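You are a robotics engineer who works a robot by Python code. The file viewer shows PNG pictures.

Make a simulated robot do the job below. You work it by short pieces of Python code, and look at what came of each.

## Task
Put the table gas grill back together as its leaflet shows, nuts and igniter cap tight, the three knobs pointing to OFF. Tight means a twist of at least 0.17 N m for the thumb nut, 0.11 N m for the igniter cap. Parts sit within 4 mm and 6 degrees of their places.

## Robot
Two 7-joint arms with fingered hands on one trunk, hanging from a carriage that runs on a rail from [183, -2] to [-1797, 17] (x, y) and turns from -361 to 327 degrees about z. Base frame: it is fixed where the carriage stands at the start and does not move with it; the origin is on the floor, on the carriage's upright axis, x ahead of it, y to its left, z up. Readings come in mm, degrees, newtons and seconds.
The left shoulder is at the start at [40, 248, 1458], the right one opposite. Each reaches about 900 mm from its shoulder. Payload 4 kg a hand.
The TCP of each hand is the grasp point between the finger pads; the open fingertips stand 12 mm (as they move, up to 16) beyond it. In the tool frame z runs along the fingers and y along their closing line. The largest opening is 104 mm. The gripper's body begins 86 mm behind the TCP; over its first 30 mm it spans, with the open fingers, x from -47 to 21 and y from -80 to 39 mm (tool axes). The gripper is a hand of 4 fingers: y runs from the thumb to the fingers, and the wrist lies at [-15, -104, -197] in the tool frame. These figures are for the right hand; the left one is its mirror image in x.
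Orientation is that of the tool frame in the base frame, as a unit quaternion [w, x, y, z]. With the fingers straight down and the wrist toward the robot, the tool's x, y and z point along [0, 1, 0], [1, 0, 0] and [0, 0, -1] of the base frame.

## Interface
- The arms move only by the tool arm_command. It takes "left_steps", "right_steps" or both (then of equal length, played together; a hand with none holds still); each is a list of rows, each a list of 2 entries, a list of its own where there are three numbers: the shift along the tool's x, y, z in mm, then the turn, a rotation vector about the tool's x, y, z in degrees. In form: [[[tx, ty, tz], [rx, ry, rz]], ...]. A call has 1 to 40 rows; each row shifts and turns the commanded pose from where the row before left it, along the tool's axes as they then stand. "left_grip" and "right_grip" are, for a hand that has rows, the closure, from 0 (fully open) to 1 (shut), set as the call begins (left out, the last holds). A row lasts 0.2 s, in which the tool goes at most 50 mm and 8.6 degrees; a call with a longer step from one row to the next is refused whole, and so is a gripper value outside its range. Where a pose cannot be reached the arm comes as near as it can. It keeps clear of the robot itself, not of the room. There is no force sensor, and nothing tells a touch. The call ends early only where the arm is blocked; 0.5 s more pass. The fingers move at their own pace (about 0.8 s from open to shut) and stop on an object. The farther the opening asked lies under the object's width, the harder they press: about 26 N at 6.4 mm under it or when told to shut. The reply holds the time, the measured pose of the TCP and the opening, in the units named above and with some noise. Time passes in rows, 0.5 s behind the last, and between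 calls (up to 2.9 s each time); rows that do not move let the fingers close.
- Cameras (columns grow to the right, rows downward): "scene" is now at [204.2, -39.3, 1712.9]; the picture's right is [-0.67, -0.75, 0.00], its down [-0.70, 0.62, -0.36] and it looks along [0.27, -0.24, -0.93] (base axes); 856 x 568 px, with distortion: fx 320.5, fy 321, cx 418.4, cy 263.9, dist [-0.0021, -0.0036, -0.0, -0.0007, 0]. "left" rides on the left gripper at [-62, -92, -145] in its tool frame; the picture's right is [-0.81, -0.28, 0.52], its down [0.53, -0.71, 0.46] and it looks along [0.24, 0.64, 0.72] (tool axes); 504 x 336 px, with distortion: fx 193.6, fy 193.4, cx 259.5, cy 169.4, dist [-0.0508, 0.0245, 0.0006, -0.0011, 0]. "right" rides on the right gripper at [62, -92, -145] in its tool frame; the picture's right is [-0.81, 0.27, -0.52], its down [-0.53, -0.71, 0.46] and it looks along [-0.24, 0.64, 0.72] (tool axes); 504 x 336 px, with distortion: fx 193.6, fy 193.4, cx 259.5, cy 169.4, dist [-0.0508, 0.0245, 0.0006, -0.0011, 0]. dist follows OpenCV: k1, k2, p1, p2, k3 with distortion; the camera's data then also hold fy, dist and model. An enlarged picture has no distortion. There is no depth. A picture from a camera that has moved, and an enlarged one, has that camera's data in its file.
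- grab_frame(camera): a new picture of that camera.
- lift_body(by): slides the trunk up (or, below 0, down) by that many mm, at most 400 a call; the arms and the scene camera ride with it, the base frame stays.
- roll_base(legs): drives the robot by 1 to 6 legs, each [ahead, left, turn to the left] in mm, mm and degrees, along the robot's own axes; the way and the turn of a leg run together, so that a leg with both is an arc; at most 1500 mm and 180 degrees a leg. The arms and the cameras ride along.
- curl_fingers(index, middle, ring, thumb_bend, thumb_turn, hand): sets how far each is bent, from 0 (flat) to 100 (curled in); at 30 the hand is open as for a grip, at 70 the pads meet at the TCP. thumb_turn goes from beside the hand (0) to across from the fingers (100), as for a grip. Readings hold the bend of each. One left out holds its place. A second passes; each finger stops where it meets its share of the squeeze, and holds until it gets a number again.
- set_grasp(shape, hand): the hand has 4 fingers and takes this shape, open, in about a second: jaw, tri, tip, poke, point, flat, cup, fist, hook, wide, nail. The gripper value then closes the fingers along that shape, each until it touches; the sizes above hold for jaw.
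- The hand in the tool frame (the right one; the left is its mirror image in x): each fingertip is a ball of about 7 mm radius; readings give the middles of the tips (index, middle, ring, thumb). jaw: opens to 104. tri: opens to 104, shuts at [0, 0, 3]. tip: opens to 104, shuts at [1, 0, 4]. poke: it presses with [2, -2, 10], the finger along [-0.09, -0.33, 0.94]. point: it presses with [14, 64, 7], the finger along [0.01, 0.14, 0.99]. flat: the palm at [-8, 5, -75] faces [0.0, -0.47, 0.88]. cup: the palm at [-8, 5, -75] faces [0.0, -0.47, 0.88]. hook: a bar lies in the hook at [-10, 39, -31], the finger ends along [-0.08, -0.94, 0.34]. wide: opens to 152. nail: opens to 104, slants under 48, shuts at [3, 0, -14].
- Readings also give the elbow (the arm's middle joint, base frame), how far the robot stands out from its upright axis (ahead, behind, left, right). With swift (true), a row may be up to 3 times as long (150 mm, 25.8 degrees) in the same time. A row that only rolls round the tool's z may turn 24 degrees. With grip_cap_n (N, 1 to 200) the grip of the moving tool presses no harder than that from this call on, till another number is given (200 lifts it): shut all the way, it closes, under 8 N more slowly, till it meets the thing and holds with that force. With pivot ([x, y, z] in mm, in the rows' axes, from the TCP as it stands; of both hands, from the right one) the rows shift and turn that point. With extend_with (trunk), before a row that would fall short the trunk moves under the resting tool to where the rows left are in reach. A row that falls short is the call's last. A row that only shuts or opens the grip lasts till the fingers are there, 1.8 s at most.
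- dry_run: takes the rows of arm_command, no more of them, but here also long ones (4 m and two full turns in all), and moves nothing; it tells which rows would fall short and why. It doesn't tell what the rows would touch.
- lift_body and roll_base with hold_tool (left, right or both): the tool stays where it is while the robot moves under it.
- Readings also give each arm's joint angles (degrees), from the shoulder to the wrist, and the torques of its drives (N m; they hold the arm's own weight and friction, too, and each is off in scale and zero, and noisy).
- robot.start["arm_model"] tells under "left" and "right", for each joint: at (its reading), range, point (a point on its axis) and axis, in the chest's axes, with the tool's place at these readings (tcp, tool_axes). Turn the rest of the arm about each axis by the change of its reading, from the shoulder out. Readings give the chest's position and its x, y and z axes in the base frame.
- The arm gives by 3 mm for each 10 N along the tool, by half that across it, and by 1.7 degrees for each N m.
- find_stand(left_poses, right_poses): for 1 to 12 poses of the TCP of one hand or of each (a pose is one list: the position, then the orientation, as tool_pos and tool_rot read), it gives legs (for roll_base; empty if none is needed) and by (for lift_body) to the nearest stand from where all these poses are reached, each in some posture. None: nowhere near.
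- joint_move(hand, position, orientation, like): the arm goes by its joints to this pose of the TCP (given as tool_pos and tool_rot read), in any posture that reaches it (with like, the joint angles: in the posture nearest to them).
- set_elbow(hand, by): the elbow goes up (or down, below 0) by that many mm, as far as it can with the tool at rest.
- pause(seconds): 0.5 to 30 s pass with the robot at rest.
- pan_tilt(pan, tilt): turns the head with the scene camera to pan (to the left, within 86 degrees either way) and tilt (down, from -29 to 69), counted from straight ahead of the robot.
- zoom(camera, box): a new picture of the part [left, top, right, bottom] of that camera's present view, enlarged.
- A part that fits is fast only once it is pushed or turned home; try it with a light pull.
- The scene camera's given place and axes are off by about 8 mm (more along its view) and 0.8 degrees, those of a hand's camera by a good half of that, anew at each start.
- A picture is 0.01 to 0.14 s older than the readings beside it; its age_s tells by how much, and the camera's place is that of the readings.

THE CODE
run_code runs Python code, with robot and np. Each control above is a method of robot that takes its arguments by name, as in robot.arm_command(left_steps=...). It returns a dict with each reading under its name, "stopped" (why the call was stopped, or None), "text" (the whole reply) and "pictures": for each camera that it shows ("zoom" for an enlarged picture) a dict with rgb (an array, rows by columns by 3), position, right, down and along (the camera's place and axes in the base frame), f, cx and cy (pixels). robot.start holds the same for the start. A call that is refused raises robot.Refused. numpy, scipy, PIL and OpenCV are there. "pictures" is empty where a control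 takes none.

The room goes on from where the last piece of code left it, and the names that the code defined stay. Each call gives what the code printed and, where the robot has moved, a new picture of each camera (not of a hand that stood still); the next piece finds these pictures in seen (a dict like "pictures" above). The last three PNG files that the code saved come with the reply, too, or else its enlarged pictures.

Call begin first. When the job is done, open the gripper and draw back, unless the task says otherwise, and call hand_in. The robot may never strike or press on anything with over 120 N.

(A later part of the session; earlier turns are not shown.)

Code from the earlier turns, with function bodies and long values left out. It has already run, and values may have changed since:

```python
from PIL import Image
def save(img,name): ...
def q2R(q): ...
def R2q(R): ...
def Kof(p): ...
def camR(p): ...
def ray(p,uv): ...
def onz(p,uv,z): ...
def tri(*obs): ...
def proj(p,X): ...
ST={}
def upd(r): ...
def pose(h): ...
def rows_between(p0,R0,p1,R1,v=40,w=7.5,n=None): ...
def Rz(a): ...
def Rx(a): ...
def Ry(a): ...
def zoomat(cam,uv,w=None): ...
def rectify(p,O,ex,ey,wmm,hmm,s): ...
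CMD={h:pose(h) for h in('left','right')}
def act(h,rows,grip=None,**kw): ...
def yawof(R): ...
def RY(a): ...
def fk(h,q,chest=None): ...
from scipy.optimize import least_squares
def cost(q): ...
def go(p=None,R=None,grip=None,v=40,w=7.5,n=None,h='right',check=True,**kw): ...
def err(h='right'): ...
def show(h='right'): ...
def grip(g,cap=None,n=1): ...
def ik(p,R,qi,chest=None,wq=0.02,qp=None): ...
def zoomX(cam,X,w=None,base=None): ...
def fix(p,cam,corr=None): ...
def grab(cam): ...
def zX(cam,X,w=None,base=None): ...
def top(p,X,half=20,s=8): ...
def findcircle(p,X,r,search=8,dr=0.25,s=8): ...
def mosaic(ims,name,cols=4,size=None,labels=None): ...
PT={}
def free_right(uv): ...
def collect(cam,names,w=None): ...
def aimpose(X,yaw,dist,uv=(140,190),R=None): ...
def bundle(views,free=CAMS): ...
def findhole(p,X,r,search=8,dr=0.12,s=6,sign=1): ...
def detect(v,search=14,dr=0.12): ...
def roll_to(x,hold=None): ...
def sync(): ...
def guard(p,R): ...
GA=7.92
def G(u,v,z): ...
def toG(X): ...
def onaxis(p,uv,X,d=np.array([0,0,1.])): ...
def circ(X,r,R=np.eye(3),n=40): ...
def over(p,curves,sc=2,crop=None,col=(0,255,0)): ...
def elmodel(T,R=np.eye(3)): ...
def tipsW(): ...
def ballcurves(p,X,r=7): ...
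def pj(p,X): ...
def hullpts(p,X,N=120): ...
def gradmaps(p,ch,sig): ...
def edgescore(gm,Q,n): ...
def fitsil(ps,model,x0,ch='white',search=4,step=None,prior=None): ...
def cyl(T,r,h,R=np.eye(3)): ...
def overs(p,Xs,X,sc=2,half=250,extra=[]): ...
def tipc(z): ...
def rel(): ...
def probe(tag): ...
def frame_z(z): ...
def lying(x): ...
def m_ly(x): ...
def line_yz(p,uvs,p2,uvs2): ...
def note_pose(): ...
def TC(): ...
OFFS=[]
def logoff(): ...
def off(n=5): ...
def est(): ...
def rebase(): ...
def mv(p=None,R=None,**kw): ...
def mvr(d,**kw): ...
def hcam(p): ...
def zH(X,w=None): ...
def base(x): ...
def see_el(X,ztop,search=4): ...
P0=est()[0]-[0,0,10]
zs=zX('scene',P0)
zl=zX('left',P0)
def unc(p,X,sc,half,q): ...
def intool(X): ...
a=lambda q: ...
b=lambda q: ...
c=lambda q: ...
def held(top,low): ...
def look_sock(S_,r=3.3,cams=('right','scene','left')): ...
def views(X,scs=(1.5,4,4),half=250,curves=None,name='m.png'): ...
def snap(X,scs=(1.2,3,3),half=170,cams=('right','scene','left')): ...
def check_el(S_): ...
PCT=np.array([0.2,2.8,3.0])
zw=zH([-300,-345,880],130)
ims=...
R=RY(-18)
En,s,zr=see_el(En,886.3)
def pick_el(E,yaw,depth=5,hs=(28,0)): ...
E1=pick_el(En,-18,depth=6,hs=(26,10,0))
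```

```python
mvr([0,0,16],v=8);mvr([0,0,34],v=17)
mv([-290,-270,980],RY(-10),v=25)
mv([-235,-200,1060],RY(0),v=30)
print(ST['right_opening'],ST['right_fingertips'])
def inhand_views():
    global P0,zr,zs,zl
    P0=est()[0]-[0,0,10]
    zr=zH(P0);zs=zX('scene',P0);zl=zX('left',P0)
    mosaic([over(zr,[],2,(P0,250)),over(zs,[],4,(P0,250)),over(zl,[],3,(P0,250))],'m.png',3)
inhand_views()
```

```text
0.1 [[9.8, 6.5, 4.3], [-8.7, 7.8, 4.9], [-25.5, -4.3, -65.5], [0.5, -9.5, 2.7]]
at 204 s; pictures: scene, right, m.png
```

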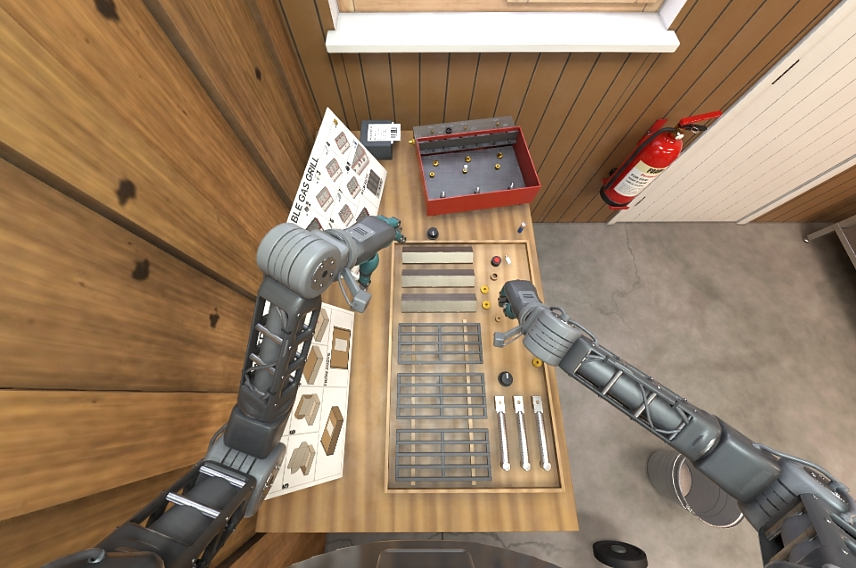

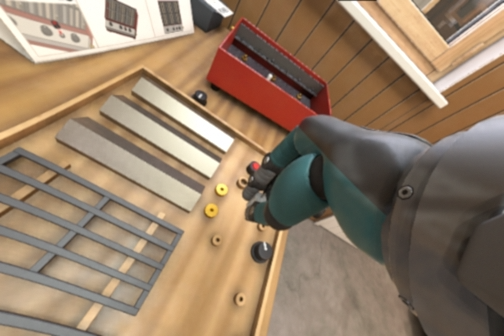

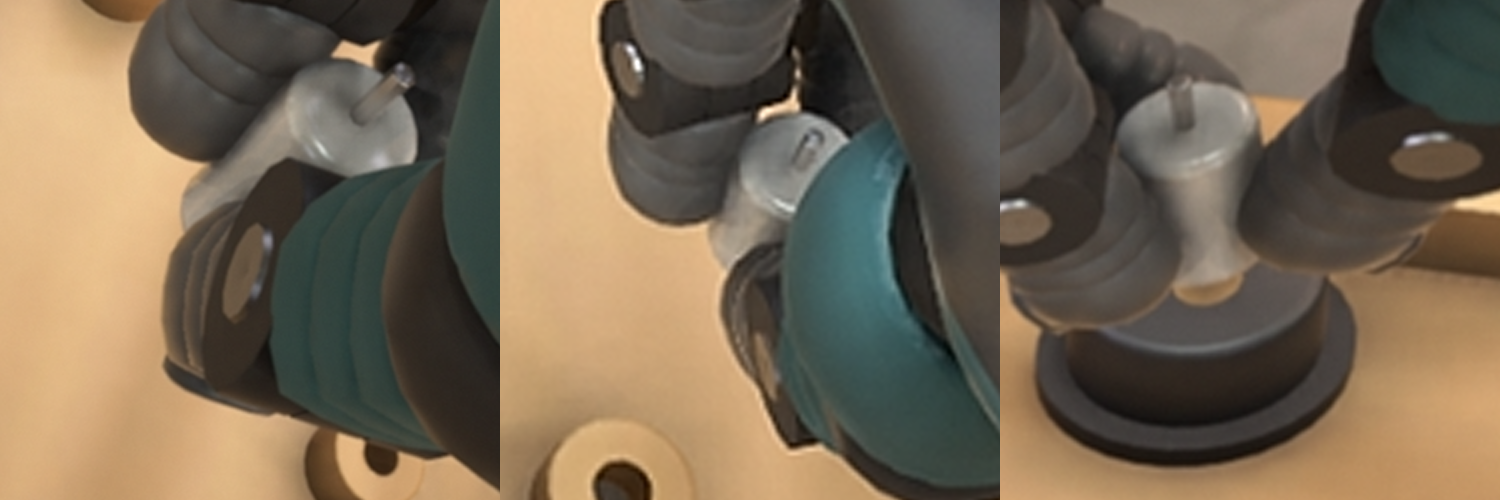

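```python
def fit_axis(obs,T0=(0,4,-5)):
    """obs: (cam index, height along the axis from the top (down +), crop pixel). left and scene get a free image shift"""
    ps=[(zr,2),(zs,4),(zl,3)];pe,Re=est()
    def res(x):
        T=x[:3];d=np.array([x[3],x[4],1]);d/=np.linalg.norm(d);out=[]
        for i,h,q,wt in obs:
            p,sc=ps[i];o,v=ray(p,unc(p,P0,sc,250,q));X=pe+Re@(T+h*d)
            if i: X=X+x[2+3*i:5+3*i]
            out.append(np.cross(v,X-o)/.3*wt)
        return np.r_[np.concatenate(out),x[5:]/1.5,T[0]/0.7]
    s=least_squares(res,np.r_[T0,0,0,np.zeros(6)]);d=np.array([s.x[3],s.x[4],1]);d/=np.linalg.norm(d)
    print('top',s.x[:3],'tilt',np.degrees(d[:2]),'shifts',s.x[5:],'res',np.abs(s.fun).max());return s.x[:3],d
HT,hd=fit_axis([(0,0,(364,114),1),(0,-7.5,(404,73),1),(1,0,(299,160),.7),(1,-7.5,(314,135),.7),(2,0,(183,121),1),(2,-7.5,(181,82),1),(2,25.7,(207,277),.7)])
pe,Re=est();Tb=pe+Re@HT;Rr=frame_z(-Re@hd)
mosaic([over(p,[circ(Tb,5.5,Rr),circ(Tb+20*Re@hd,5.5,Rr),ballcurves(p,Tb+25.7*Re@hd,2.8)],s_,(P0,250)) for p,s_ in((zr,2),(zs,4),(zl,3))],'m.png',3)
```

```text
top [ 0.5  7.  -4.8] tilt [-3.6 -5.8] shifts [-1.5 -2.1  0.2  0.2 -2.1  1.9] res 1.4624755494953472
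at 204 s; pictures: m.png
```

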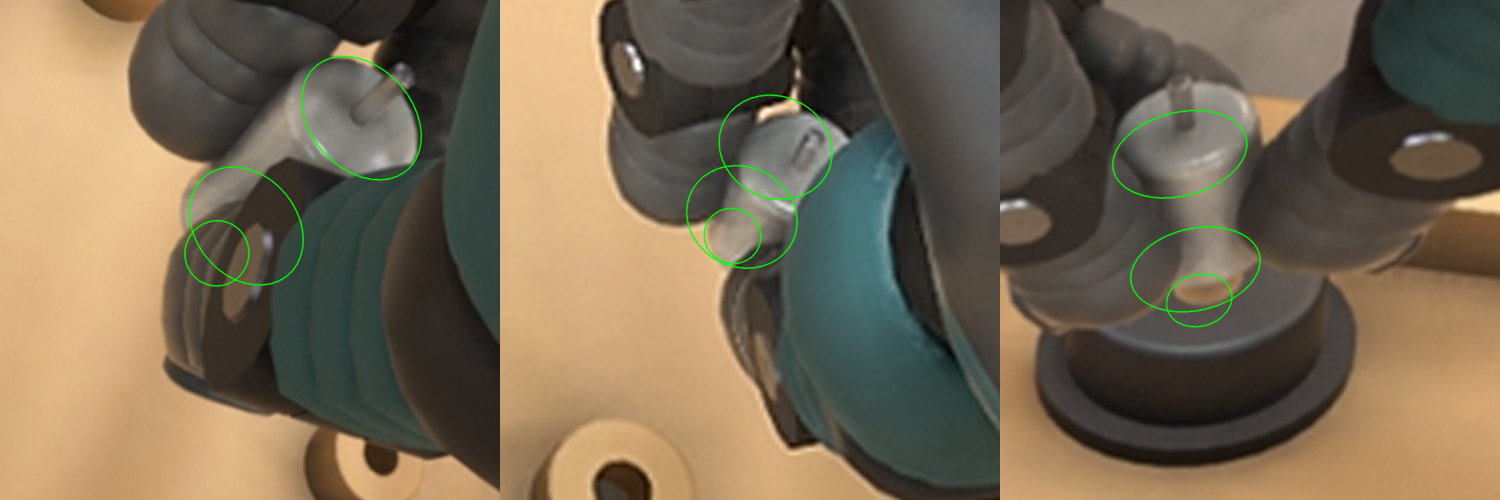

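```python
HT=HT+[0.5,0,0.3];hd,Rc=held(HT,HT+hd);HP=HT+28.5*hd
R=RY(GA)@Rc
mv([-220,-200,1060],R)
base(-185)
S_=PT['s1'].copy()
mv(S_+[0,-30,120]-R@HP,R);mv(S_+[0,0,90]-R@HP,R);mv(S_+[0,0,60]-R@HP,R,v=15);mv(S_+[0,0,28]-R@HP,R,v=12);show();print(off())
o=look_sock(S_)
```

```text
base [-173.9    1.  1560.9] hd -0.76 [526.0, 94.0, 338.0, 571.0]
t 213.0 pos [269.4 -47.6 955.1] yaw 7.5 err [ 1.  -0.7 -1. ] [-0.15, 0.1, -0.21] open 0.1 q [9.1, 20.6, -55.5, 86.7, -16.4, -45.6, 62.3] elb [-73.6, -340.5, 1255.7]
(array([ 0.2, -0.1, -0.2]), array([-0.,  0., -0.]))
right hole [3.1 1.4 0. ] score 4.1
scene hole [0.9 0.5 0. ] score 1.6
left hole [-0.1  2.   0. ] score 2.9
at 213 s; pictures: scene, right, left, m.png
```

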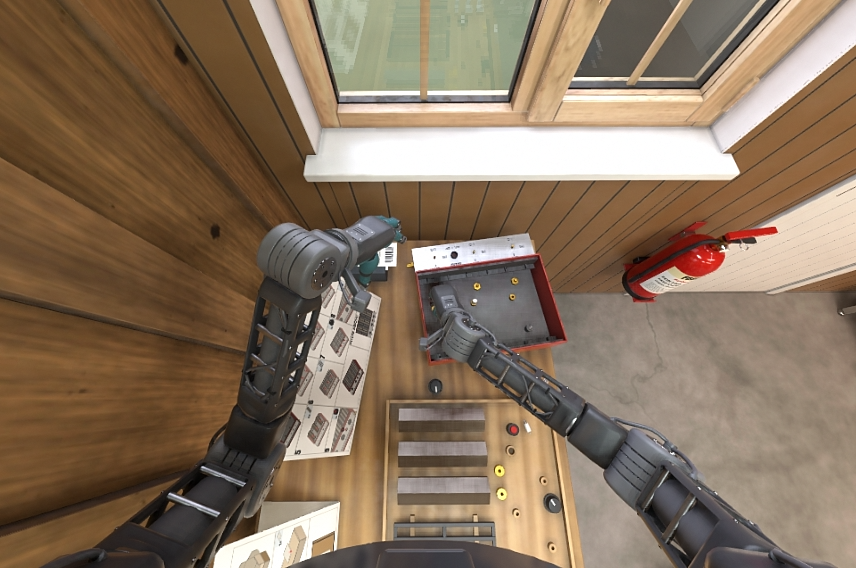

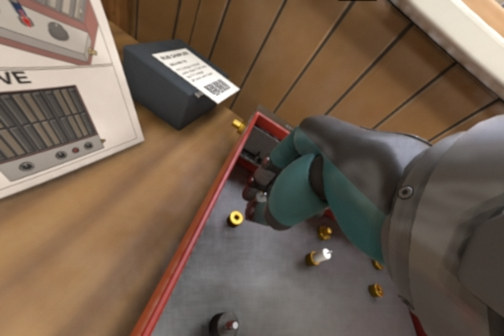

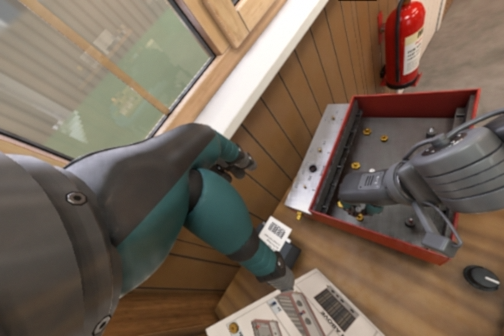

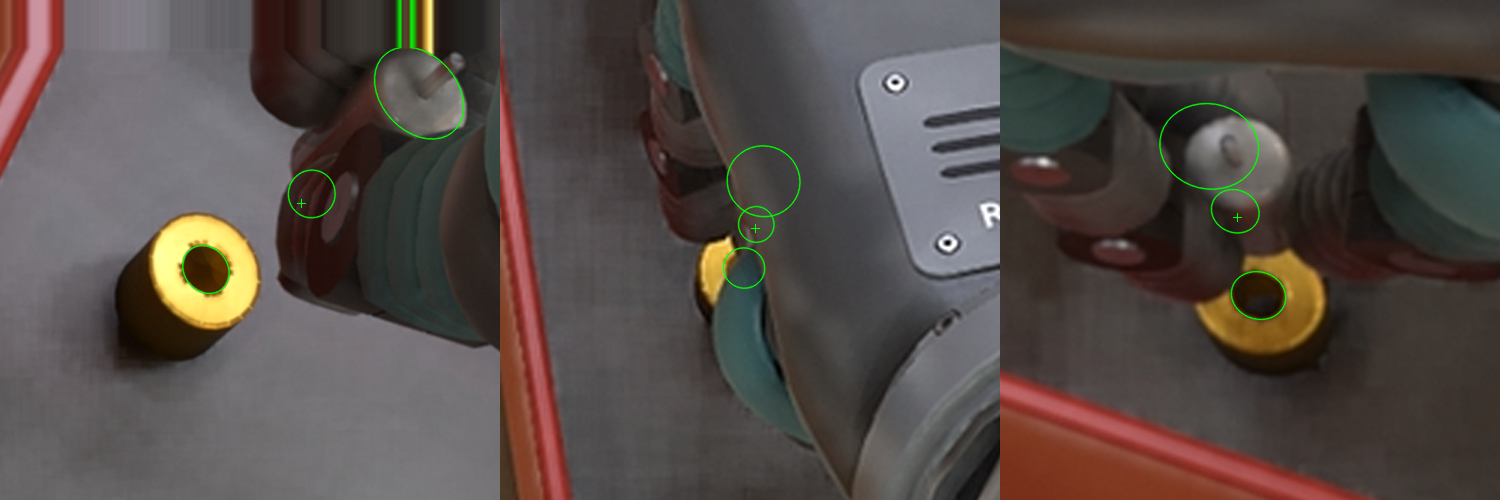

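```python
def fz():
    """rough upward force from the torque change since tau0"""
    q=ST['right_joint angles'];p,R,pts=fk('right',q)
    J=np.array([(fk('right',np.array(q)+np.eye(7)[i]*.1)[0]-p)/np.radians(.1)/1000 for i in range(7)])
    d=np.array(ST['right_joint torques'])-tau0;w=np.array([1,1,1.5,1.5,4,4,4])
    return -np.linalg.lstsq(J*w[:,None],d*w,rcond=None)[0]
mvr([3.0,0.9,-24],v=10);tau0=np.array(ST['right_joint torques'])
ims=snap(S_+[0,0,8],cams=('right','left'),scs=(1.2,3))
z0=est()[0][2];e0=off()[0]
for d in(-5,-3,-3,-2):
    mvr([0,0,d],v=2.5);print('cmd',round(CMD['right'][0][2],1),ST['right_tool_pos'],OFFS[-1][0]-e0,ST['right_opening'],'F',fz())
    ims+=snap(S_+[0,0,8],cams=('right','left'),scs=(1.2,3))
    if OFFS[-1][0][2]-e0[2]>2.5: break
mosaic(ims,'m.png',4)
```

```text
cmd 927.1 [273.1, -45.4, 925.1] [ 1.2  0.5 -0.8] 0.1 F [ 0.2 -0.2 -0.5]
cmd 924.1 [271.4, -45.5, 923.9] [-0.   0.5  0. ] 0.1 F [ 0.5 -0.7  2.1]
cmd 921.1 [271.4, -46.8, 921.3] [0.4 0.2 0.2] 0.1 F [ 1.1 -1.2  2.5]
cmd 919.1 [272.8, -46.7, 917.9] [ 1.2 -0.1 -0.6] 0.1 F [ 1.1 -1.8  3.9]
at 217 s; pictures: scene, right, m.png
```

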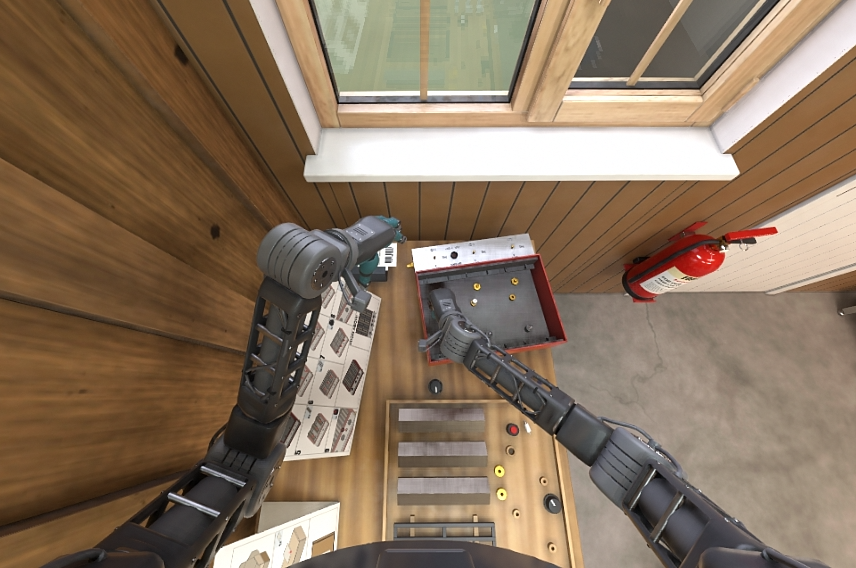

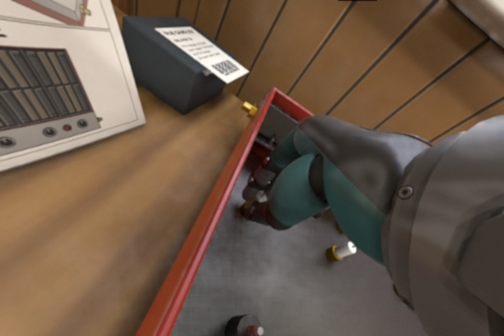

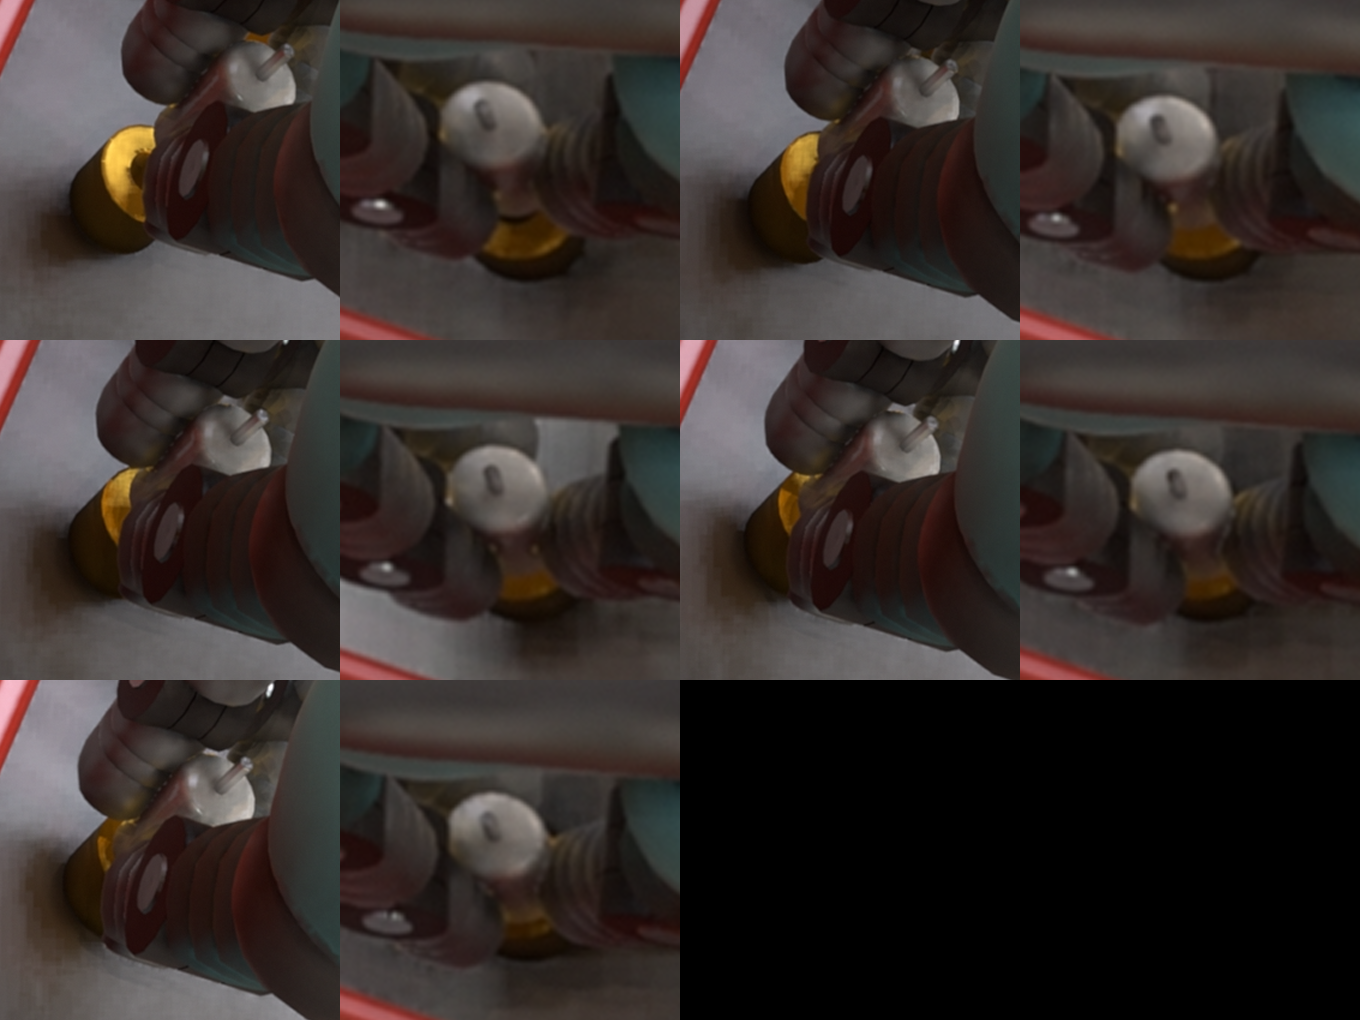

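```python
for d in(-1.5,-1.5,-1.5):
    mvr([0,0,d],v=2.5);f=fz();print('cmd',round(CMD['right'][0][2],1),ST['right_tool_pos'],OFFS[-1][0]-e0,ST['right_opening'],'F',f)
    if f[2]>10: break
grip(0.74,n=3);OFFS[:]=[(e0,OFFS[-1][1])]*3
mvr([0,0,45],v=12);mvr([0,-60,90])
ims=check_el(PT['s1'])+check_el(PT['s2'])
mosaic(ims,'m.png',3)
```

```text
cmd 917.6 [272.5, -46.4, 918.4] [ 1.  -0.2  0.7] 0.2 F [ 2.8 -0.6  2.9]
cmd 916.1 [272.5, -46.4, 918.3] [ 1.  -0.2  2. ] 0.2 F [ 1.1 -2.3  8.5]
cmd 914.6 [272.6, -46.4, 918.0] [ 0.9 -0.1  3.2] 0.4 F [ 1.9 -1.2  8.3]
  ! tracking error [-1.2  1.3 -3.9] at [ 271.4 -106.  1049.6]
at 222 s; pictures: scene, right, m.png
```

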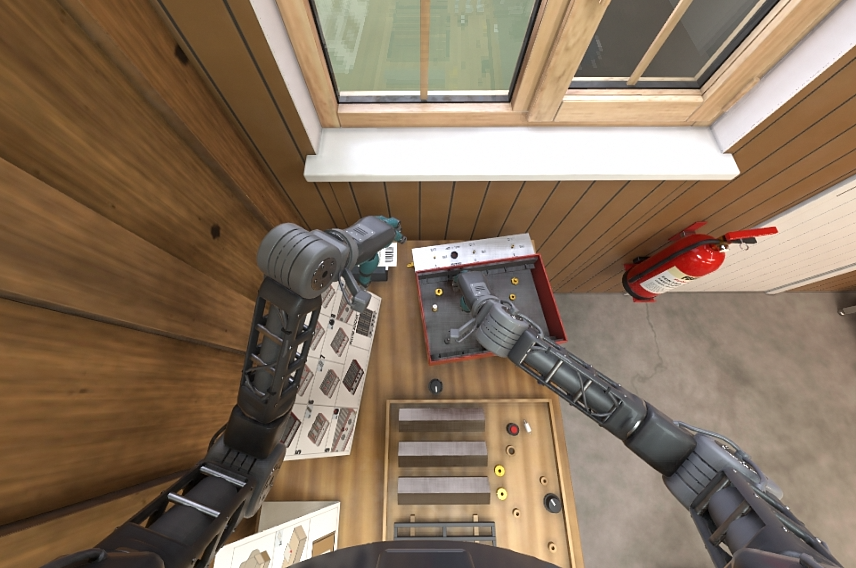

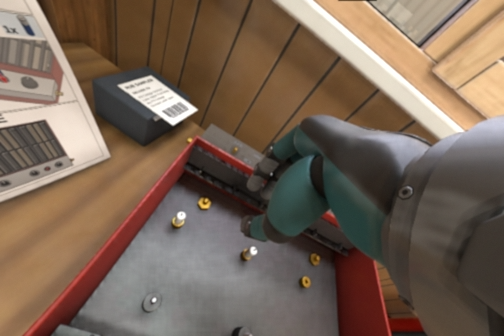

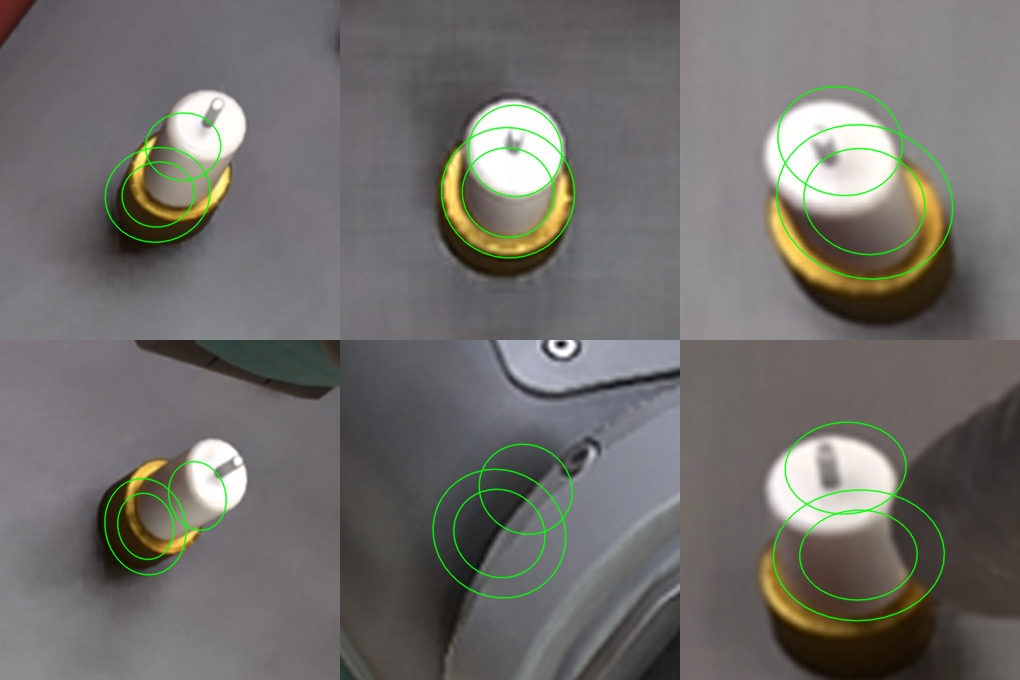

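```python
mv([200,-280,1060],RY(30));print(OFFS[-1][0])
upd(robot.set_grasp(shape='tip',hand='right'));grip(0.81,n=2);upd(robot.pause(seconds=1));print(ST['right_opening'],ST['right_fingertips'])
base(-430)
FL=867.4
zs=zX('scene',[-40,-262,875]);zl=zX('left',[-40,-262,875])
x,s=fitsil([zs],lambda x:m_ly([x[0],x[1],FL+5.5,x[2],20,5.5]),[-38,-278,19],step=[.5,.5,3],search=3);print('scene',x,s)
xl,s=fitsil([zl],lambda x:m_ly([x[0],x[1],FL+5.5,x[2],20,5.5]),[-38,-278,19],step=[.5,.5,3],search=3);print('left',xl,s)
EL0=np.array([x[0],x[1],FL+5.5]);EH=x[2]
xc,s=fitsil([zs,zl],lambda x:[cyl([x[0],x[1],x[2]],x[3],x[2]-FL)],[-42,-241,885,13.5],ch='dark',search=5);print('cap',xc,s);CAP=xc
mosaic([overs(p,[cyl(xc[:3],xc[3],xc[2]-FL)]+m_ly([*EL0,EH,20,5.5]),[-40,-258,875],3,300) for p in(zs,zl)],'m.png')
AL=48;RP=RY(EH+90)@Ry(-AL)
mv([-45,-280,1040],RY(70));mv(EL0+[0,0,110],RP);mv(EL0+[0,0,60],RP,v=20);show();print(off())
```

```text
[1.3 0.4 0.2]
20.3 [[0.9, 17.0, 4.6], [-8.5, -4.0, -47.7], [-24.8, -7.0, -55.1], [-0.2, -17.3, 2.9]]
base [-425.8    4.2 1562.1] hd -0.66 [526.0, 94.0, 338.0, 625.0]
scene [ -37.3 -279.4   18.9] 5.589513855123787
left [ -38.  -279.2   17.8] 4.782274572503664
cap [ -41.2 -238.4  887.4   14.4] 9.04530140962369
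t 235.5 pos [ -36.7 -279.8  932. ] yaw 108.8 err [ 0.6 -0.4 -0.9] [0.07, 0.03, -0.09] open 20.3 q [-8.5, 39.8, -24.5, 73.9, 117.7, -45.5, -172.6] elb [-401.7, -443.0, 1303.1]
(array([ 0.2, -0. , -0. ]), array([ 0.,  0., -0.]))
at 235 s; pictures: scene, right, left, m.png
```

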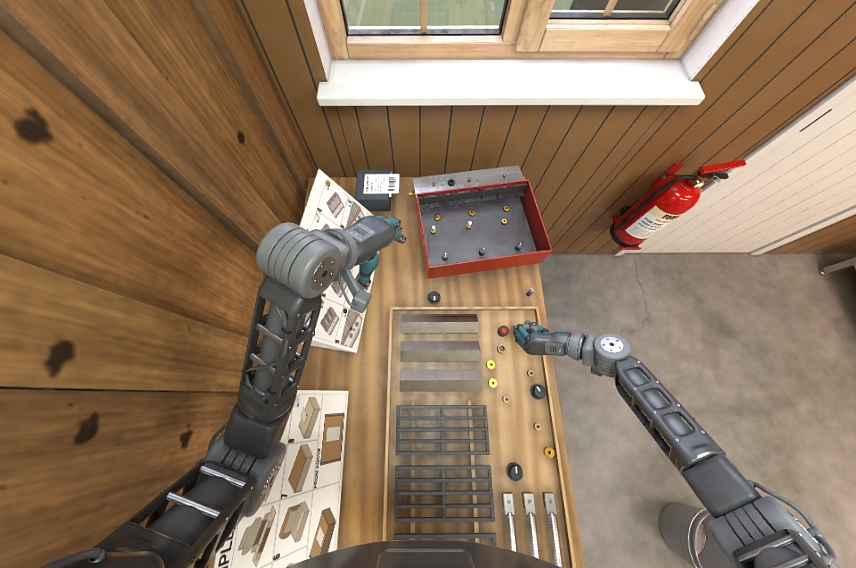

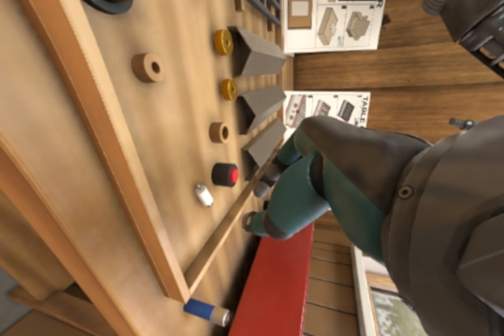

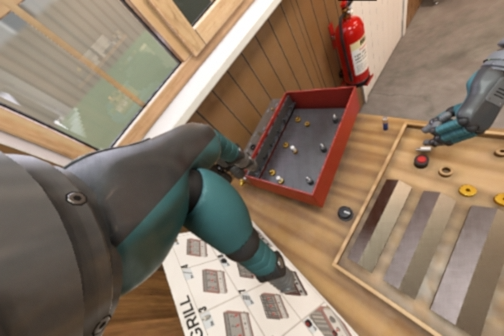

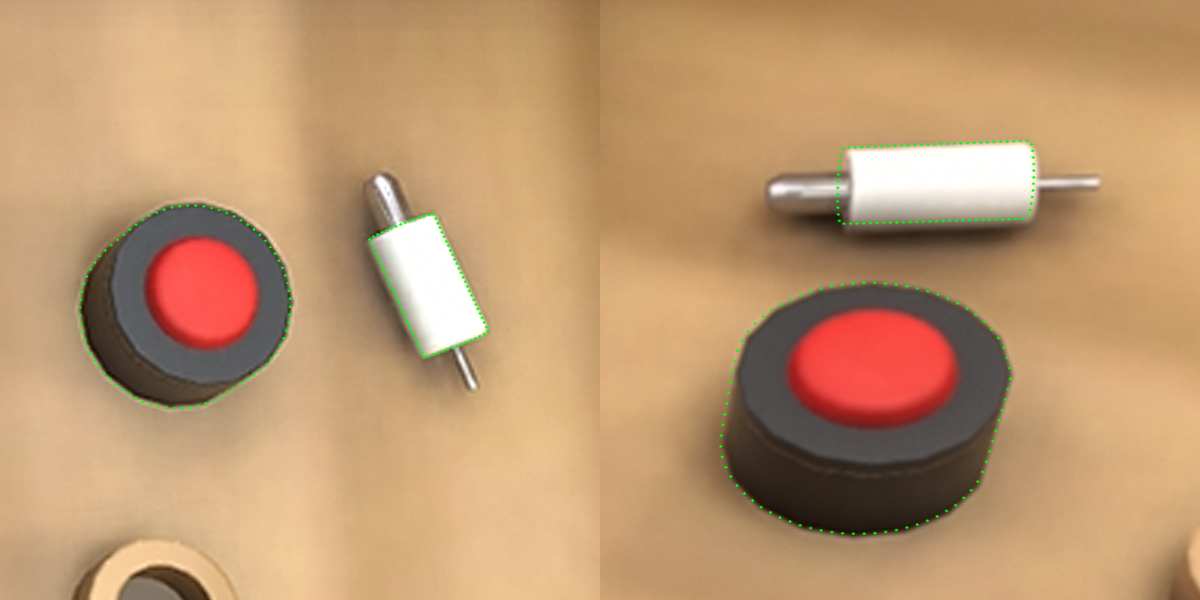

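```python
PCP=np.array([0.3,-0.1,3.7]);a_=np.array([np.cos(np.radians(EH)),np.sin(np.radians(EH)),0])
def tgt_ly(E,h): return E-a_*1.5+[0,0,2.4+h]-RP@PCP
print(robot.dry_run(right_steps=rows_between(*CMD['right'],tgt_ly(EL0,0),RP,v=10))['text'])
mv(tgt_ly(EL0,35),RP,v=10);mv(tgt_ly(EL0,20),RP,v=8);show()
zr=zH(EL0+[0,0,8]);x,s=fitsil([zr],lambda x:m_ly([x[0],x[1],FL+5.5,EH,20,5.5]),EL0[:2],search=5);print('hand',x,s)
def tipsE():
    pe,Re=est();return np.array(ST['right_fingertips'])@Re.T+pe
tw=tipsE();ims=[overs(zr,m_ly([*x,FL+5.5,EH,20,5.5]),EL0+[0,0,8],1.5,250,[ballcurves(zr,tw[0]),ballcurves(zr,tw[3])])]
for cam in('scene','left'):
    z=zX(cam,EL0+[0,0,8]);ims.append(overs(z,m_ly([*EL0,EH,20,5.5]),EL0+[0,0,8],3,250,[ballcurves(z,tw[0]),ballcurves(z,tw[3])]))
mosaic(ims,'m.png',3)
```

```text
right hand would fall short: row 4, 5, 6 (row 4: joint 7 at its end (1 is at the shoulder); short by 8.0 mm and 0.0 degrees; another posture of the arm reaches the last pose; with extend_with the robot looks for a place from which the rows are in reach)
right fingertips at the last pose, as now bent (base frame): [[-44.0, -264.0, 874.0], [-67.0, -294.0, 916.0], [-61.0, -295.0, 933.0], [-33.0, -297.0, 876.0]]
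  ! tracking error [1.7 0.5 8.6] at [ -41.2 -280.6  898. ]
t 237.3 pos [ -39.8 -280.6  907.2] yaw 108.7 err [1.4 0.  9.2] [0.1, 0.08, -0.21] open 20.3 q [-10.2, 19.9, 1.6, 66.9, 90.4, -62.7, -172.8] elb [-411.9, -356.0, 1256.2]
hand [ -36.  -284.9] 1.4978556363086528
at 237 s; pictures: scene, right, m.png
```

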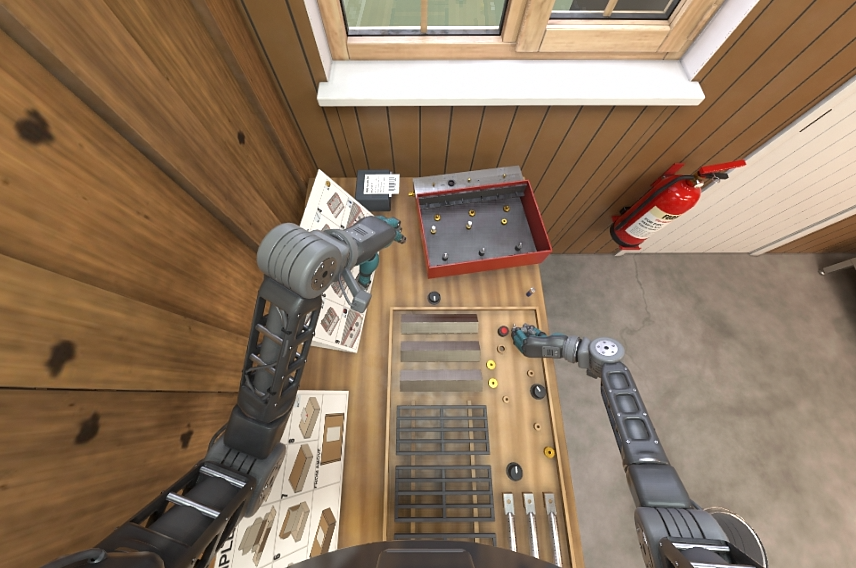

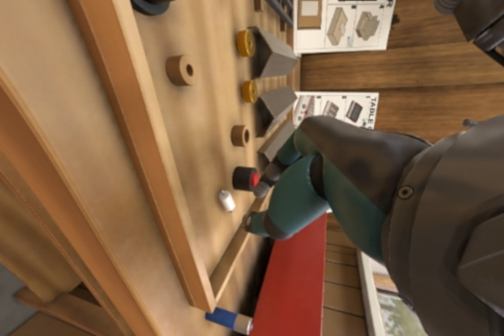

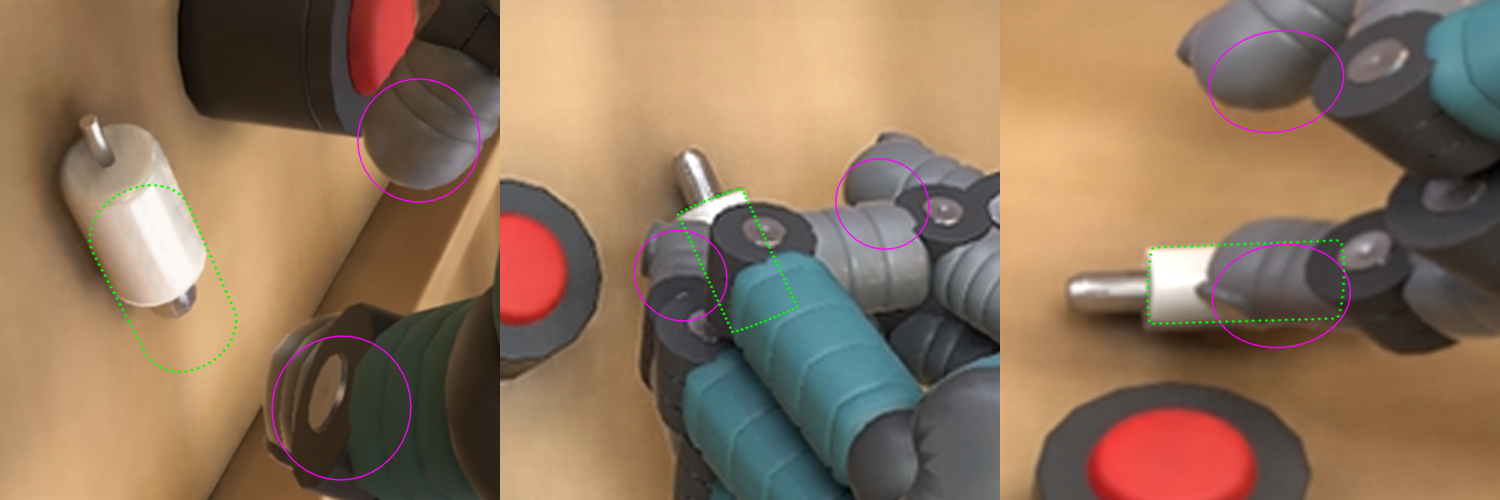

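```python
print(ST['right_tool_pos'],CMD['right'][0])
OFFS.pop();r=go(CMD['right'][0]+[0,0,140],v=25);print(r['text'][-200:]);show()
qc=np.array(ST['right_joint angles'])
for qi in(qc,np.array([0,45,-40,70,-70,45,0.])):
    for h in(140,0):
        q,e=ik(tgt_ly(EL0,h),RP,qi);print(h,q,round(e,2),fk('right',q)[2][3])
```

```text
[-39.8, -280.6, 907.2] [ -41.2 -280.6  898. ]
0, -0.7]
stands out: [526.0, 103.0, 338.0, 487.0]
chest position: [-426.0, 3.8, 1561.7]
chest axes: [[0.9999, -0.0115, 0.0], [0.0115, 0.9999, 0.0001], [0.0, -0.0001, 1.0]]
head pan, tilt: [-0.1, 68.8]
t 238.9 pos [ -40.7 -281.2 1045.2] yaw 108.6 err [ 0.5 -0.6  7.2] [-0.25, 0.28, -0.35] open 20.3 q [-22.7, 27.5, 6.3, 99.3, 87.6, -63.7, -148.5] elb [-473.2, -396.0, 1284.6]
140 [ -21.3   27.3    4.1   94.1   89.4  -62.2 -153.3] 0.0 [-466.4 -394.8 1282.8]
0 [  -8.6   20.9   -2.6   64.6   90.   -59.1 -170. ] 21.92 [-405.  -359.2 1256.9]
140 [-18.2  49.2 -17.2  94.1 -66.4  42.2  21.6] 0.01 [-431.9 -484.2 1344.5]
0 [  4.4  40.2 -46.9  57.4 -37.4  43.3 -11.6] 0.01 [-349.9 -437.9 1301.9]
at 239 s; pictures: scene, right
```

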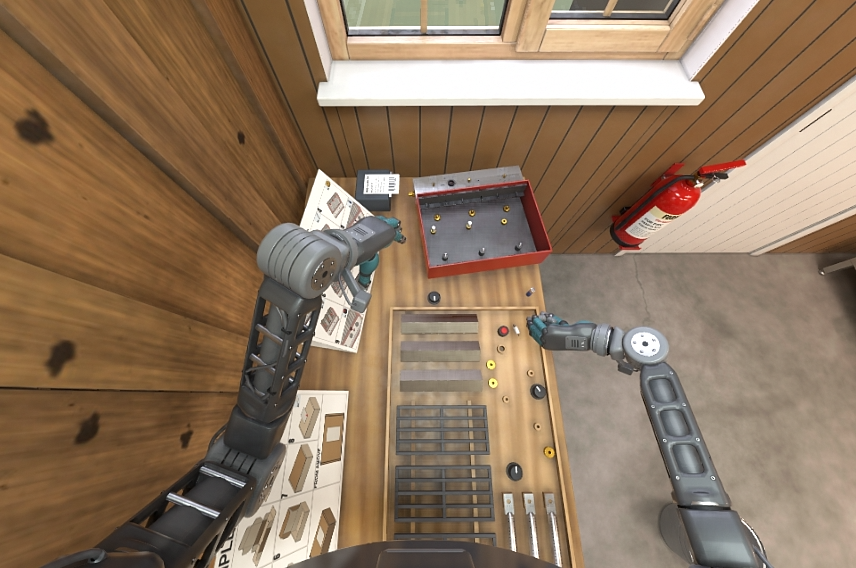

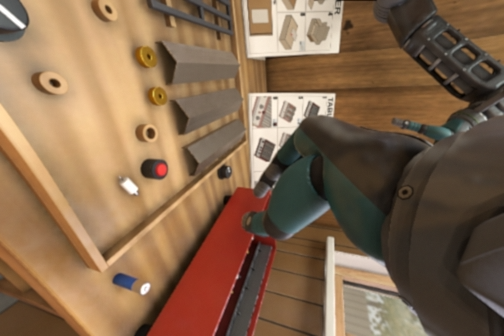

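```python
def resync():
    sync();OFFS.clear();logoff()
def jm(p,R,qi):
    q,e=ik(np.array(p,float),R,np.array(qi,float));assert e<1,(q,e)
    r=upd(robot.joint_move(hand='right',position=list(map(float,p)),orientation=R2q(R),like=q.tolist()))
    if r['stopped']: resync();raise RuntimeError(r['stopped'])
    CMD['right']=(np.array(p,float),R);OFFS.clear();logoff();show();return r
resync();mv([-40,-360,1110],RP)
jm([-40,-360,1110],RP,[-18,49,-17,94,-66,42,21])
mv(tgt_ly(EL0,120),RP);mv(tgt_ly(EL0,70),RP,v=20);mv(tgt_ly(EL0,40),RP,v=10);mv(tgt_ly(EL0,20),RP,v=8);show()
def look_ly():
    zr=zH(EL0+[0,0,6]);x,s=fitsil([zr],lambda x:m_ly([x[0],x[1],FL+5.5,EH,20,5.5]),EL0[:2],search=6);print('hand',x,s)
    tw=tipsE();ims=[overs(zr,m_ly([*EL0,EH,20,5.5]),EL0+[0,0,6],1.5,250,[ballcurves(zr,tw[0]),ballcurves(zr,tw[3])])]
    for cam in('scene','left'):
        z=zX(cam,EL0+[0,0,6]);ims.append(overs(z,m_ly([*EL0,EH,20,5.5]),EL0+[0,0,6],3,250,[ballcurves(z,tw[0]),ballcurves(z,tw[3])]))
    mosaic(ims,'m.png',3)
look_ly()
```

```text
t 244.6 pos [ -40.4 -359.4 1109.8] yaw 109.1 err [-0.4  0.6 -0.2] [0.2, -0.06, 0.2] open 20.5 q [-30.3, 51.5, 7.8, 101.2, -67.0, 56.5, 28.2] elb [-469.0, -499.7, 1376.1]
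t 248.8 pos [ -42.3 -279.9  897. ] yaw 109.1 err [-1.1  0.7 -1. ] [0.12, -0.22, 0.17] open 20.5 q [-8.0, 28.9, -13.5, 64.0, -73.3, 54.4, 3.3] elb [-404.4, -394.9, 1270.5]
hand [ -36.  -275.9] 3.4090471666968245
at 249 s; pictures: scene, right, m.png
```

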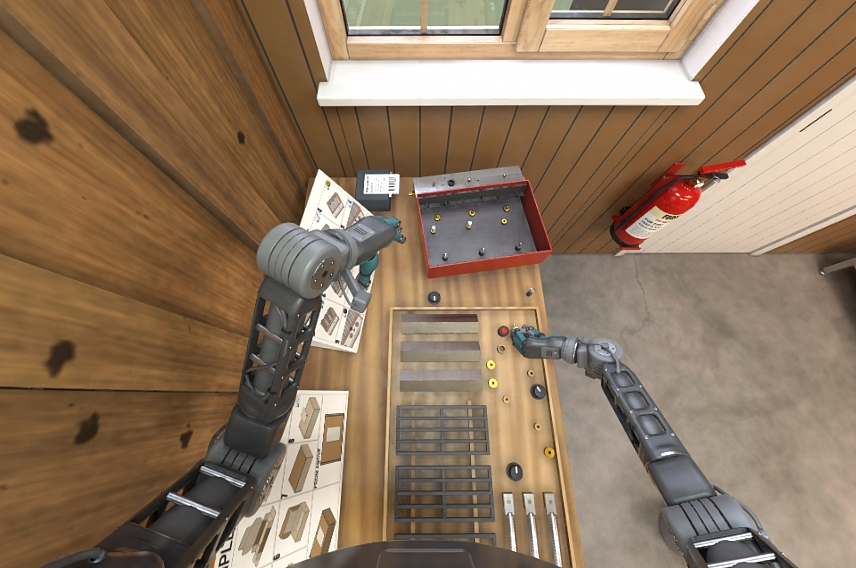

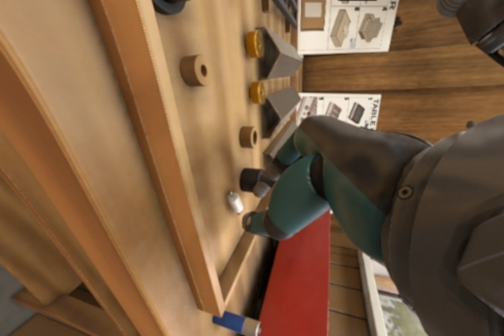

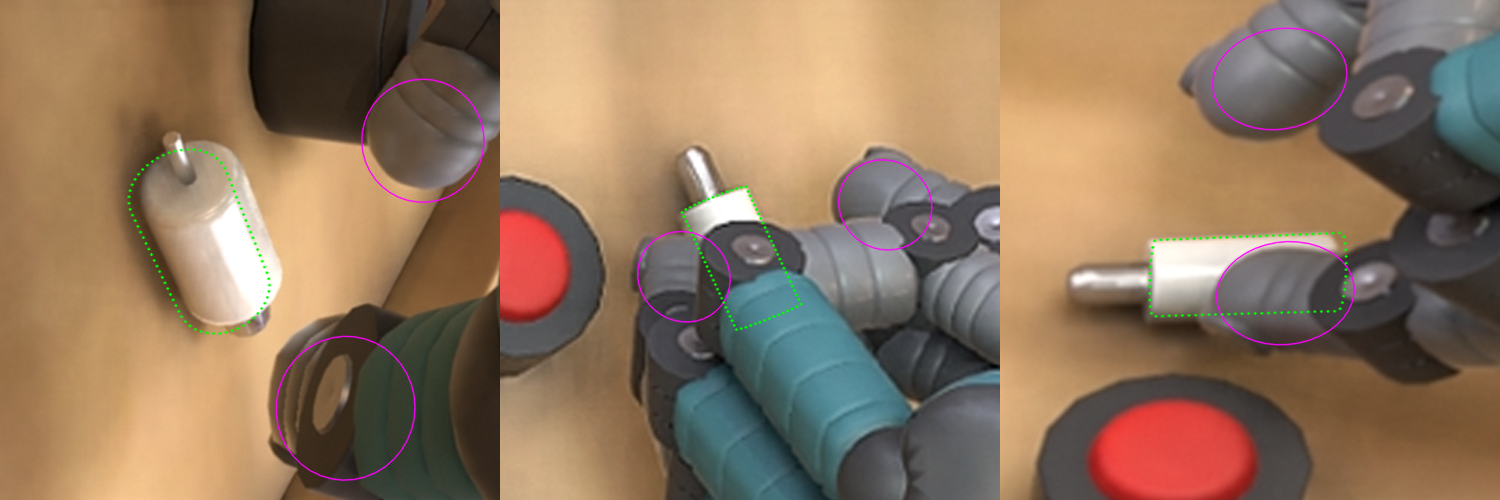

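```python
e0=off()[0];tau0=np.array(ST['right_joint torques'])
for d in(-10,-5,-3.5):
    mvr([0,0,d],v=5);print(ST['right_tool_pos'],OFFS[-1][0]-e0,'F',fz())
look_ly();m1=np.array(Image.open('m.png'))
grip(1.0,cap=8,n=2);print(ST['right_opening'],ST['right_fingertips'])
mvr([0,0,24],v=8);print(ST['right_opening'],ST['right_fingertips'])
P0=est()[0]+RP@PCP
m2=np.hstack(snap(P0,(1.5,3,3),250));save(np.vstack([m1,m2]),'m.png')
```

```text
[-41.0, -280.1, 887.6] [ 0.4 -0.1 -0.6] F [-0.3 -0.1  0.1]
[-42.7, -282.0, 882.9] [-0.9 -2.1  0.3] F [ 0.6 -0.  -0.5]
[-42.1, -281.0, 880.3] [-0.4 -0.8  0.2] F [-0.  -0.1  0.9]
hand [ -36.4 -275.3] 2.565212658811574
8.7 [[1.2, 9.3, 4.0], [-8.7, -3.8, -53.5], [-25.2, -6.6, -60.7], [-0.1, -12.1, 2.0]]
5.6 [[1.2, 9.3, 4.0], [-8.7, -3.0, -55.5], [-24.8, -4.7, -62.6], [0.4, -12.3, 3.0]]
at 253 s; pictures: scene, right, m.png
```

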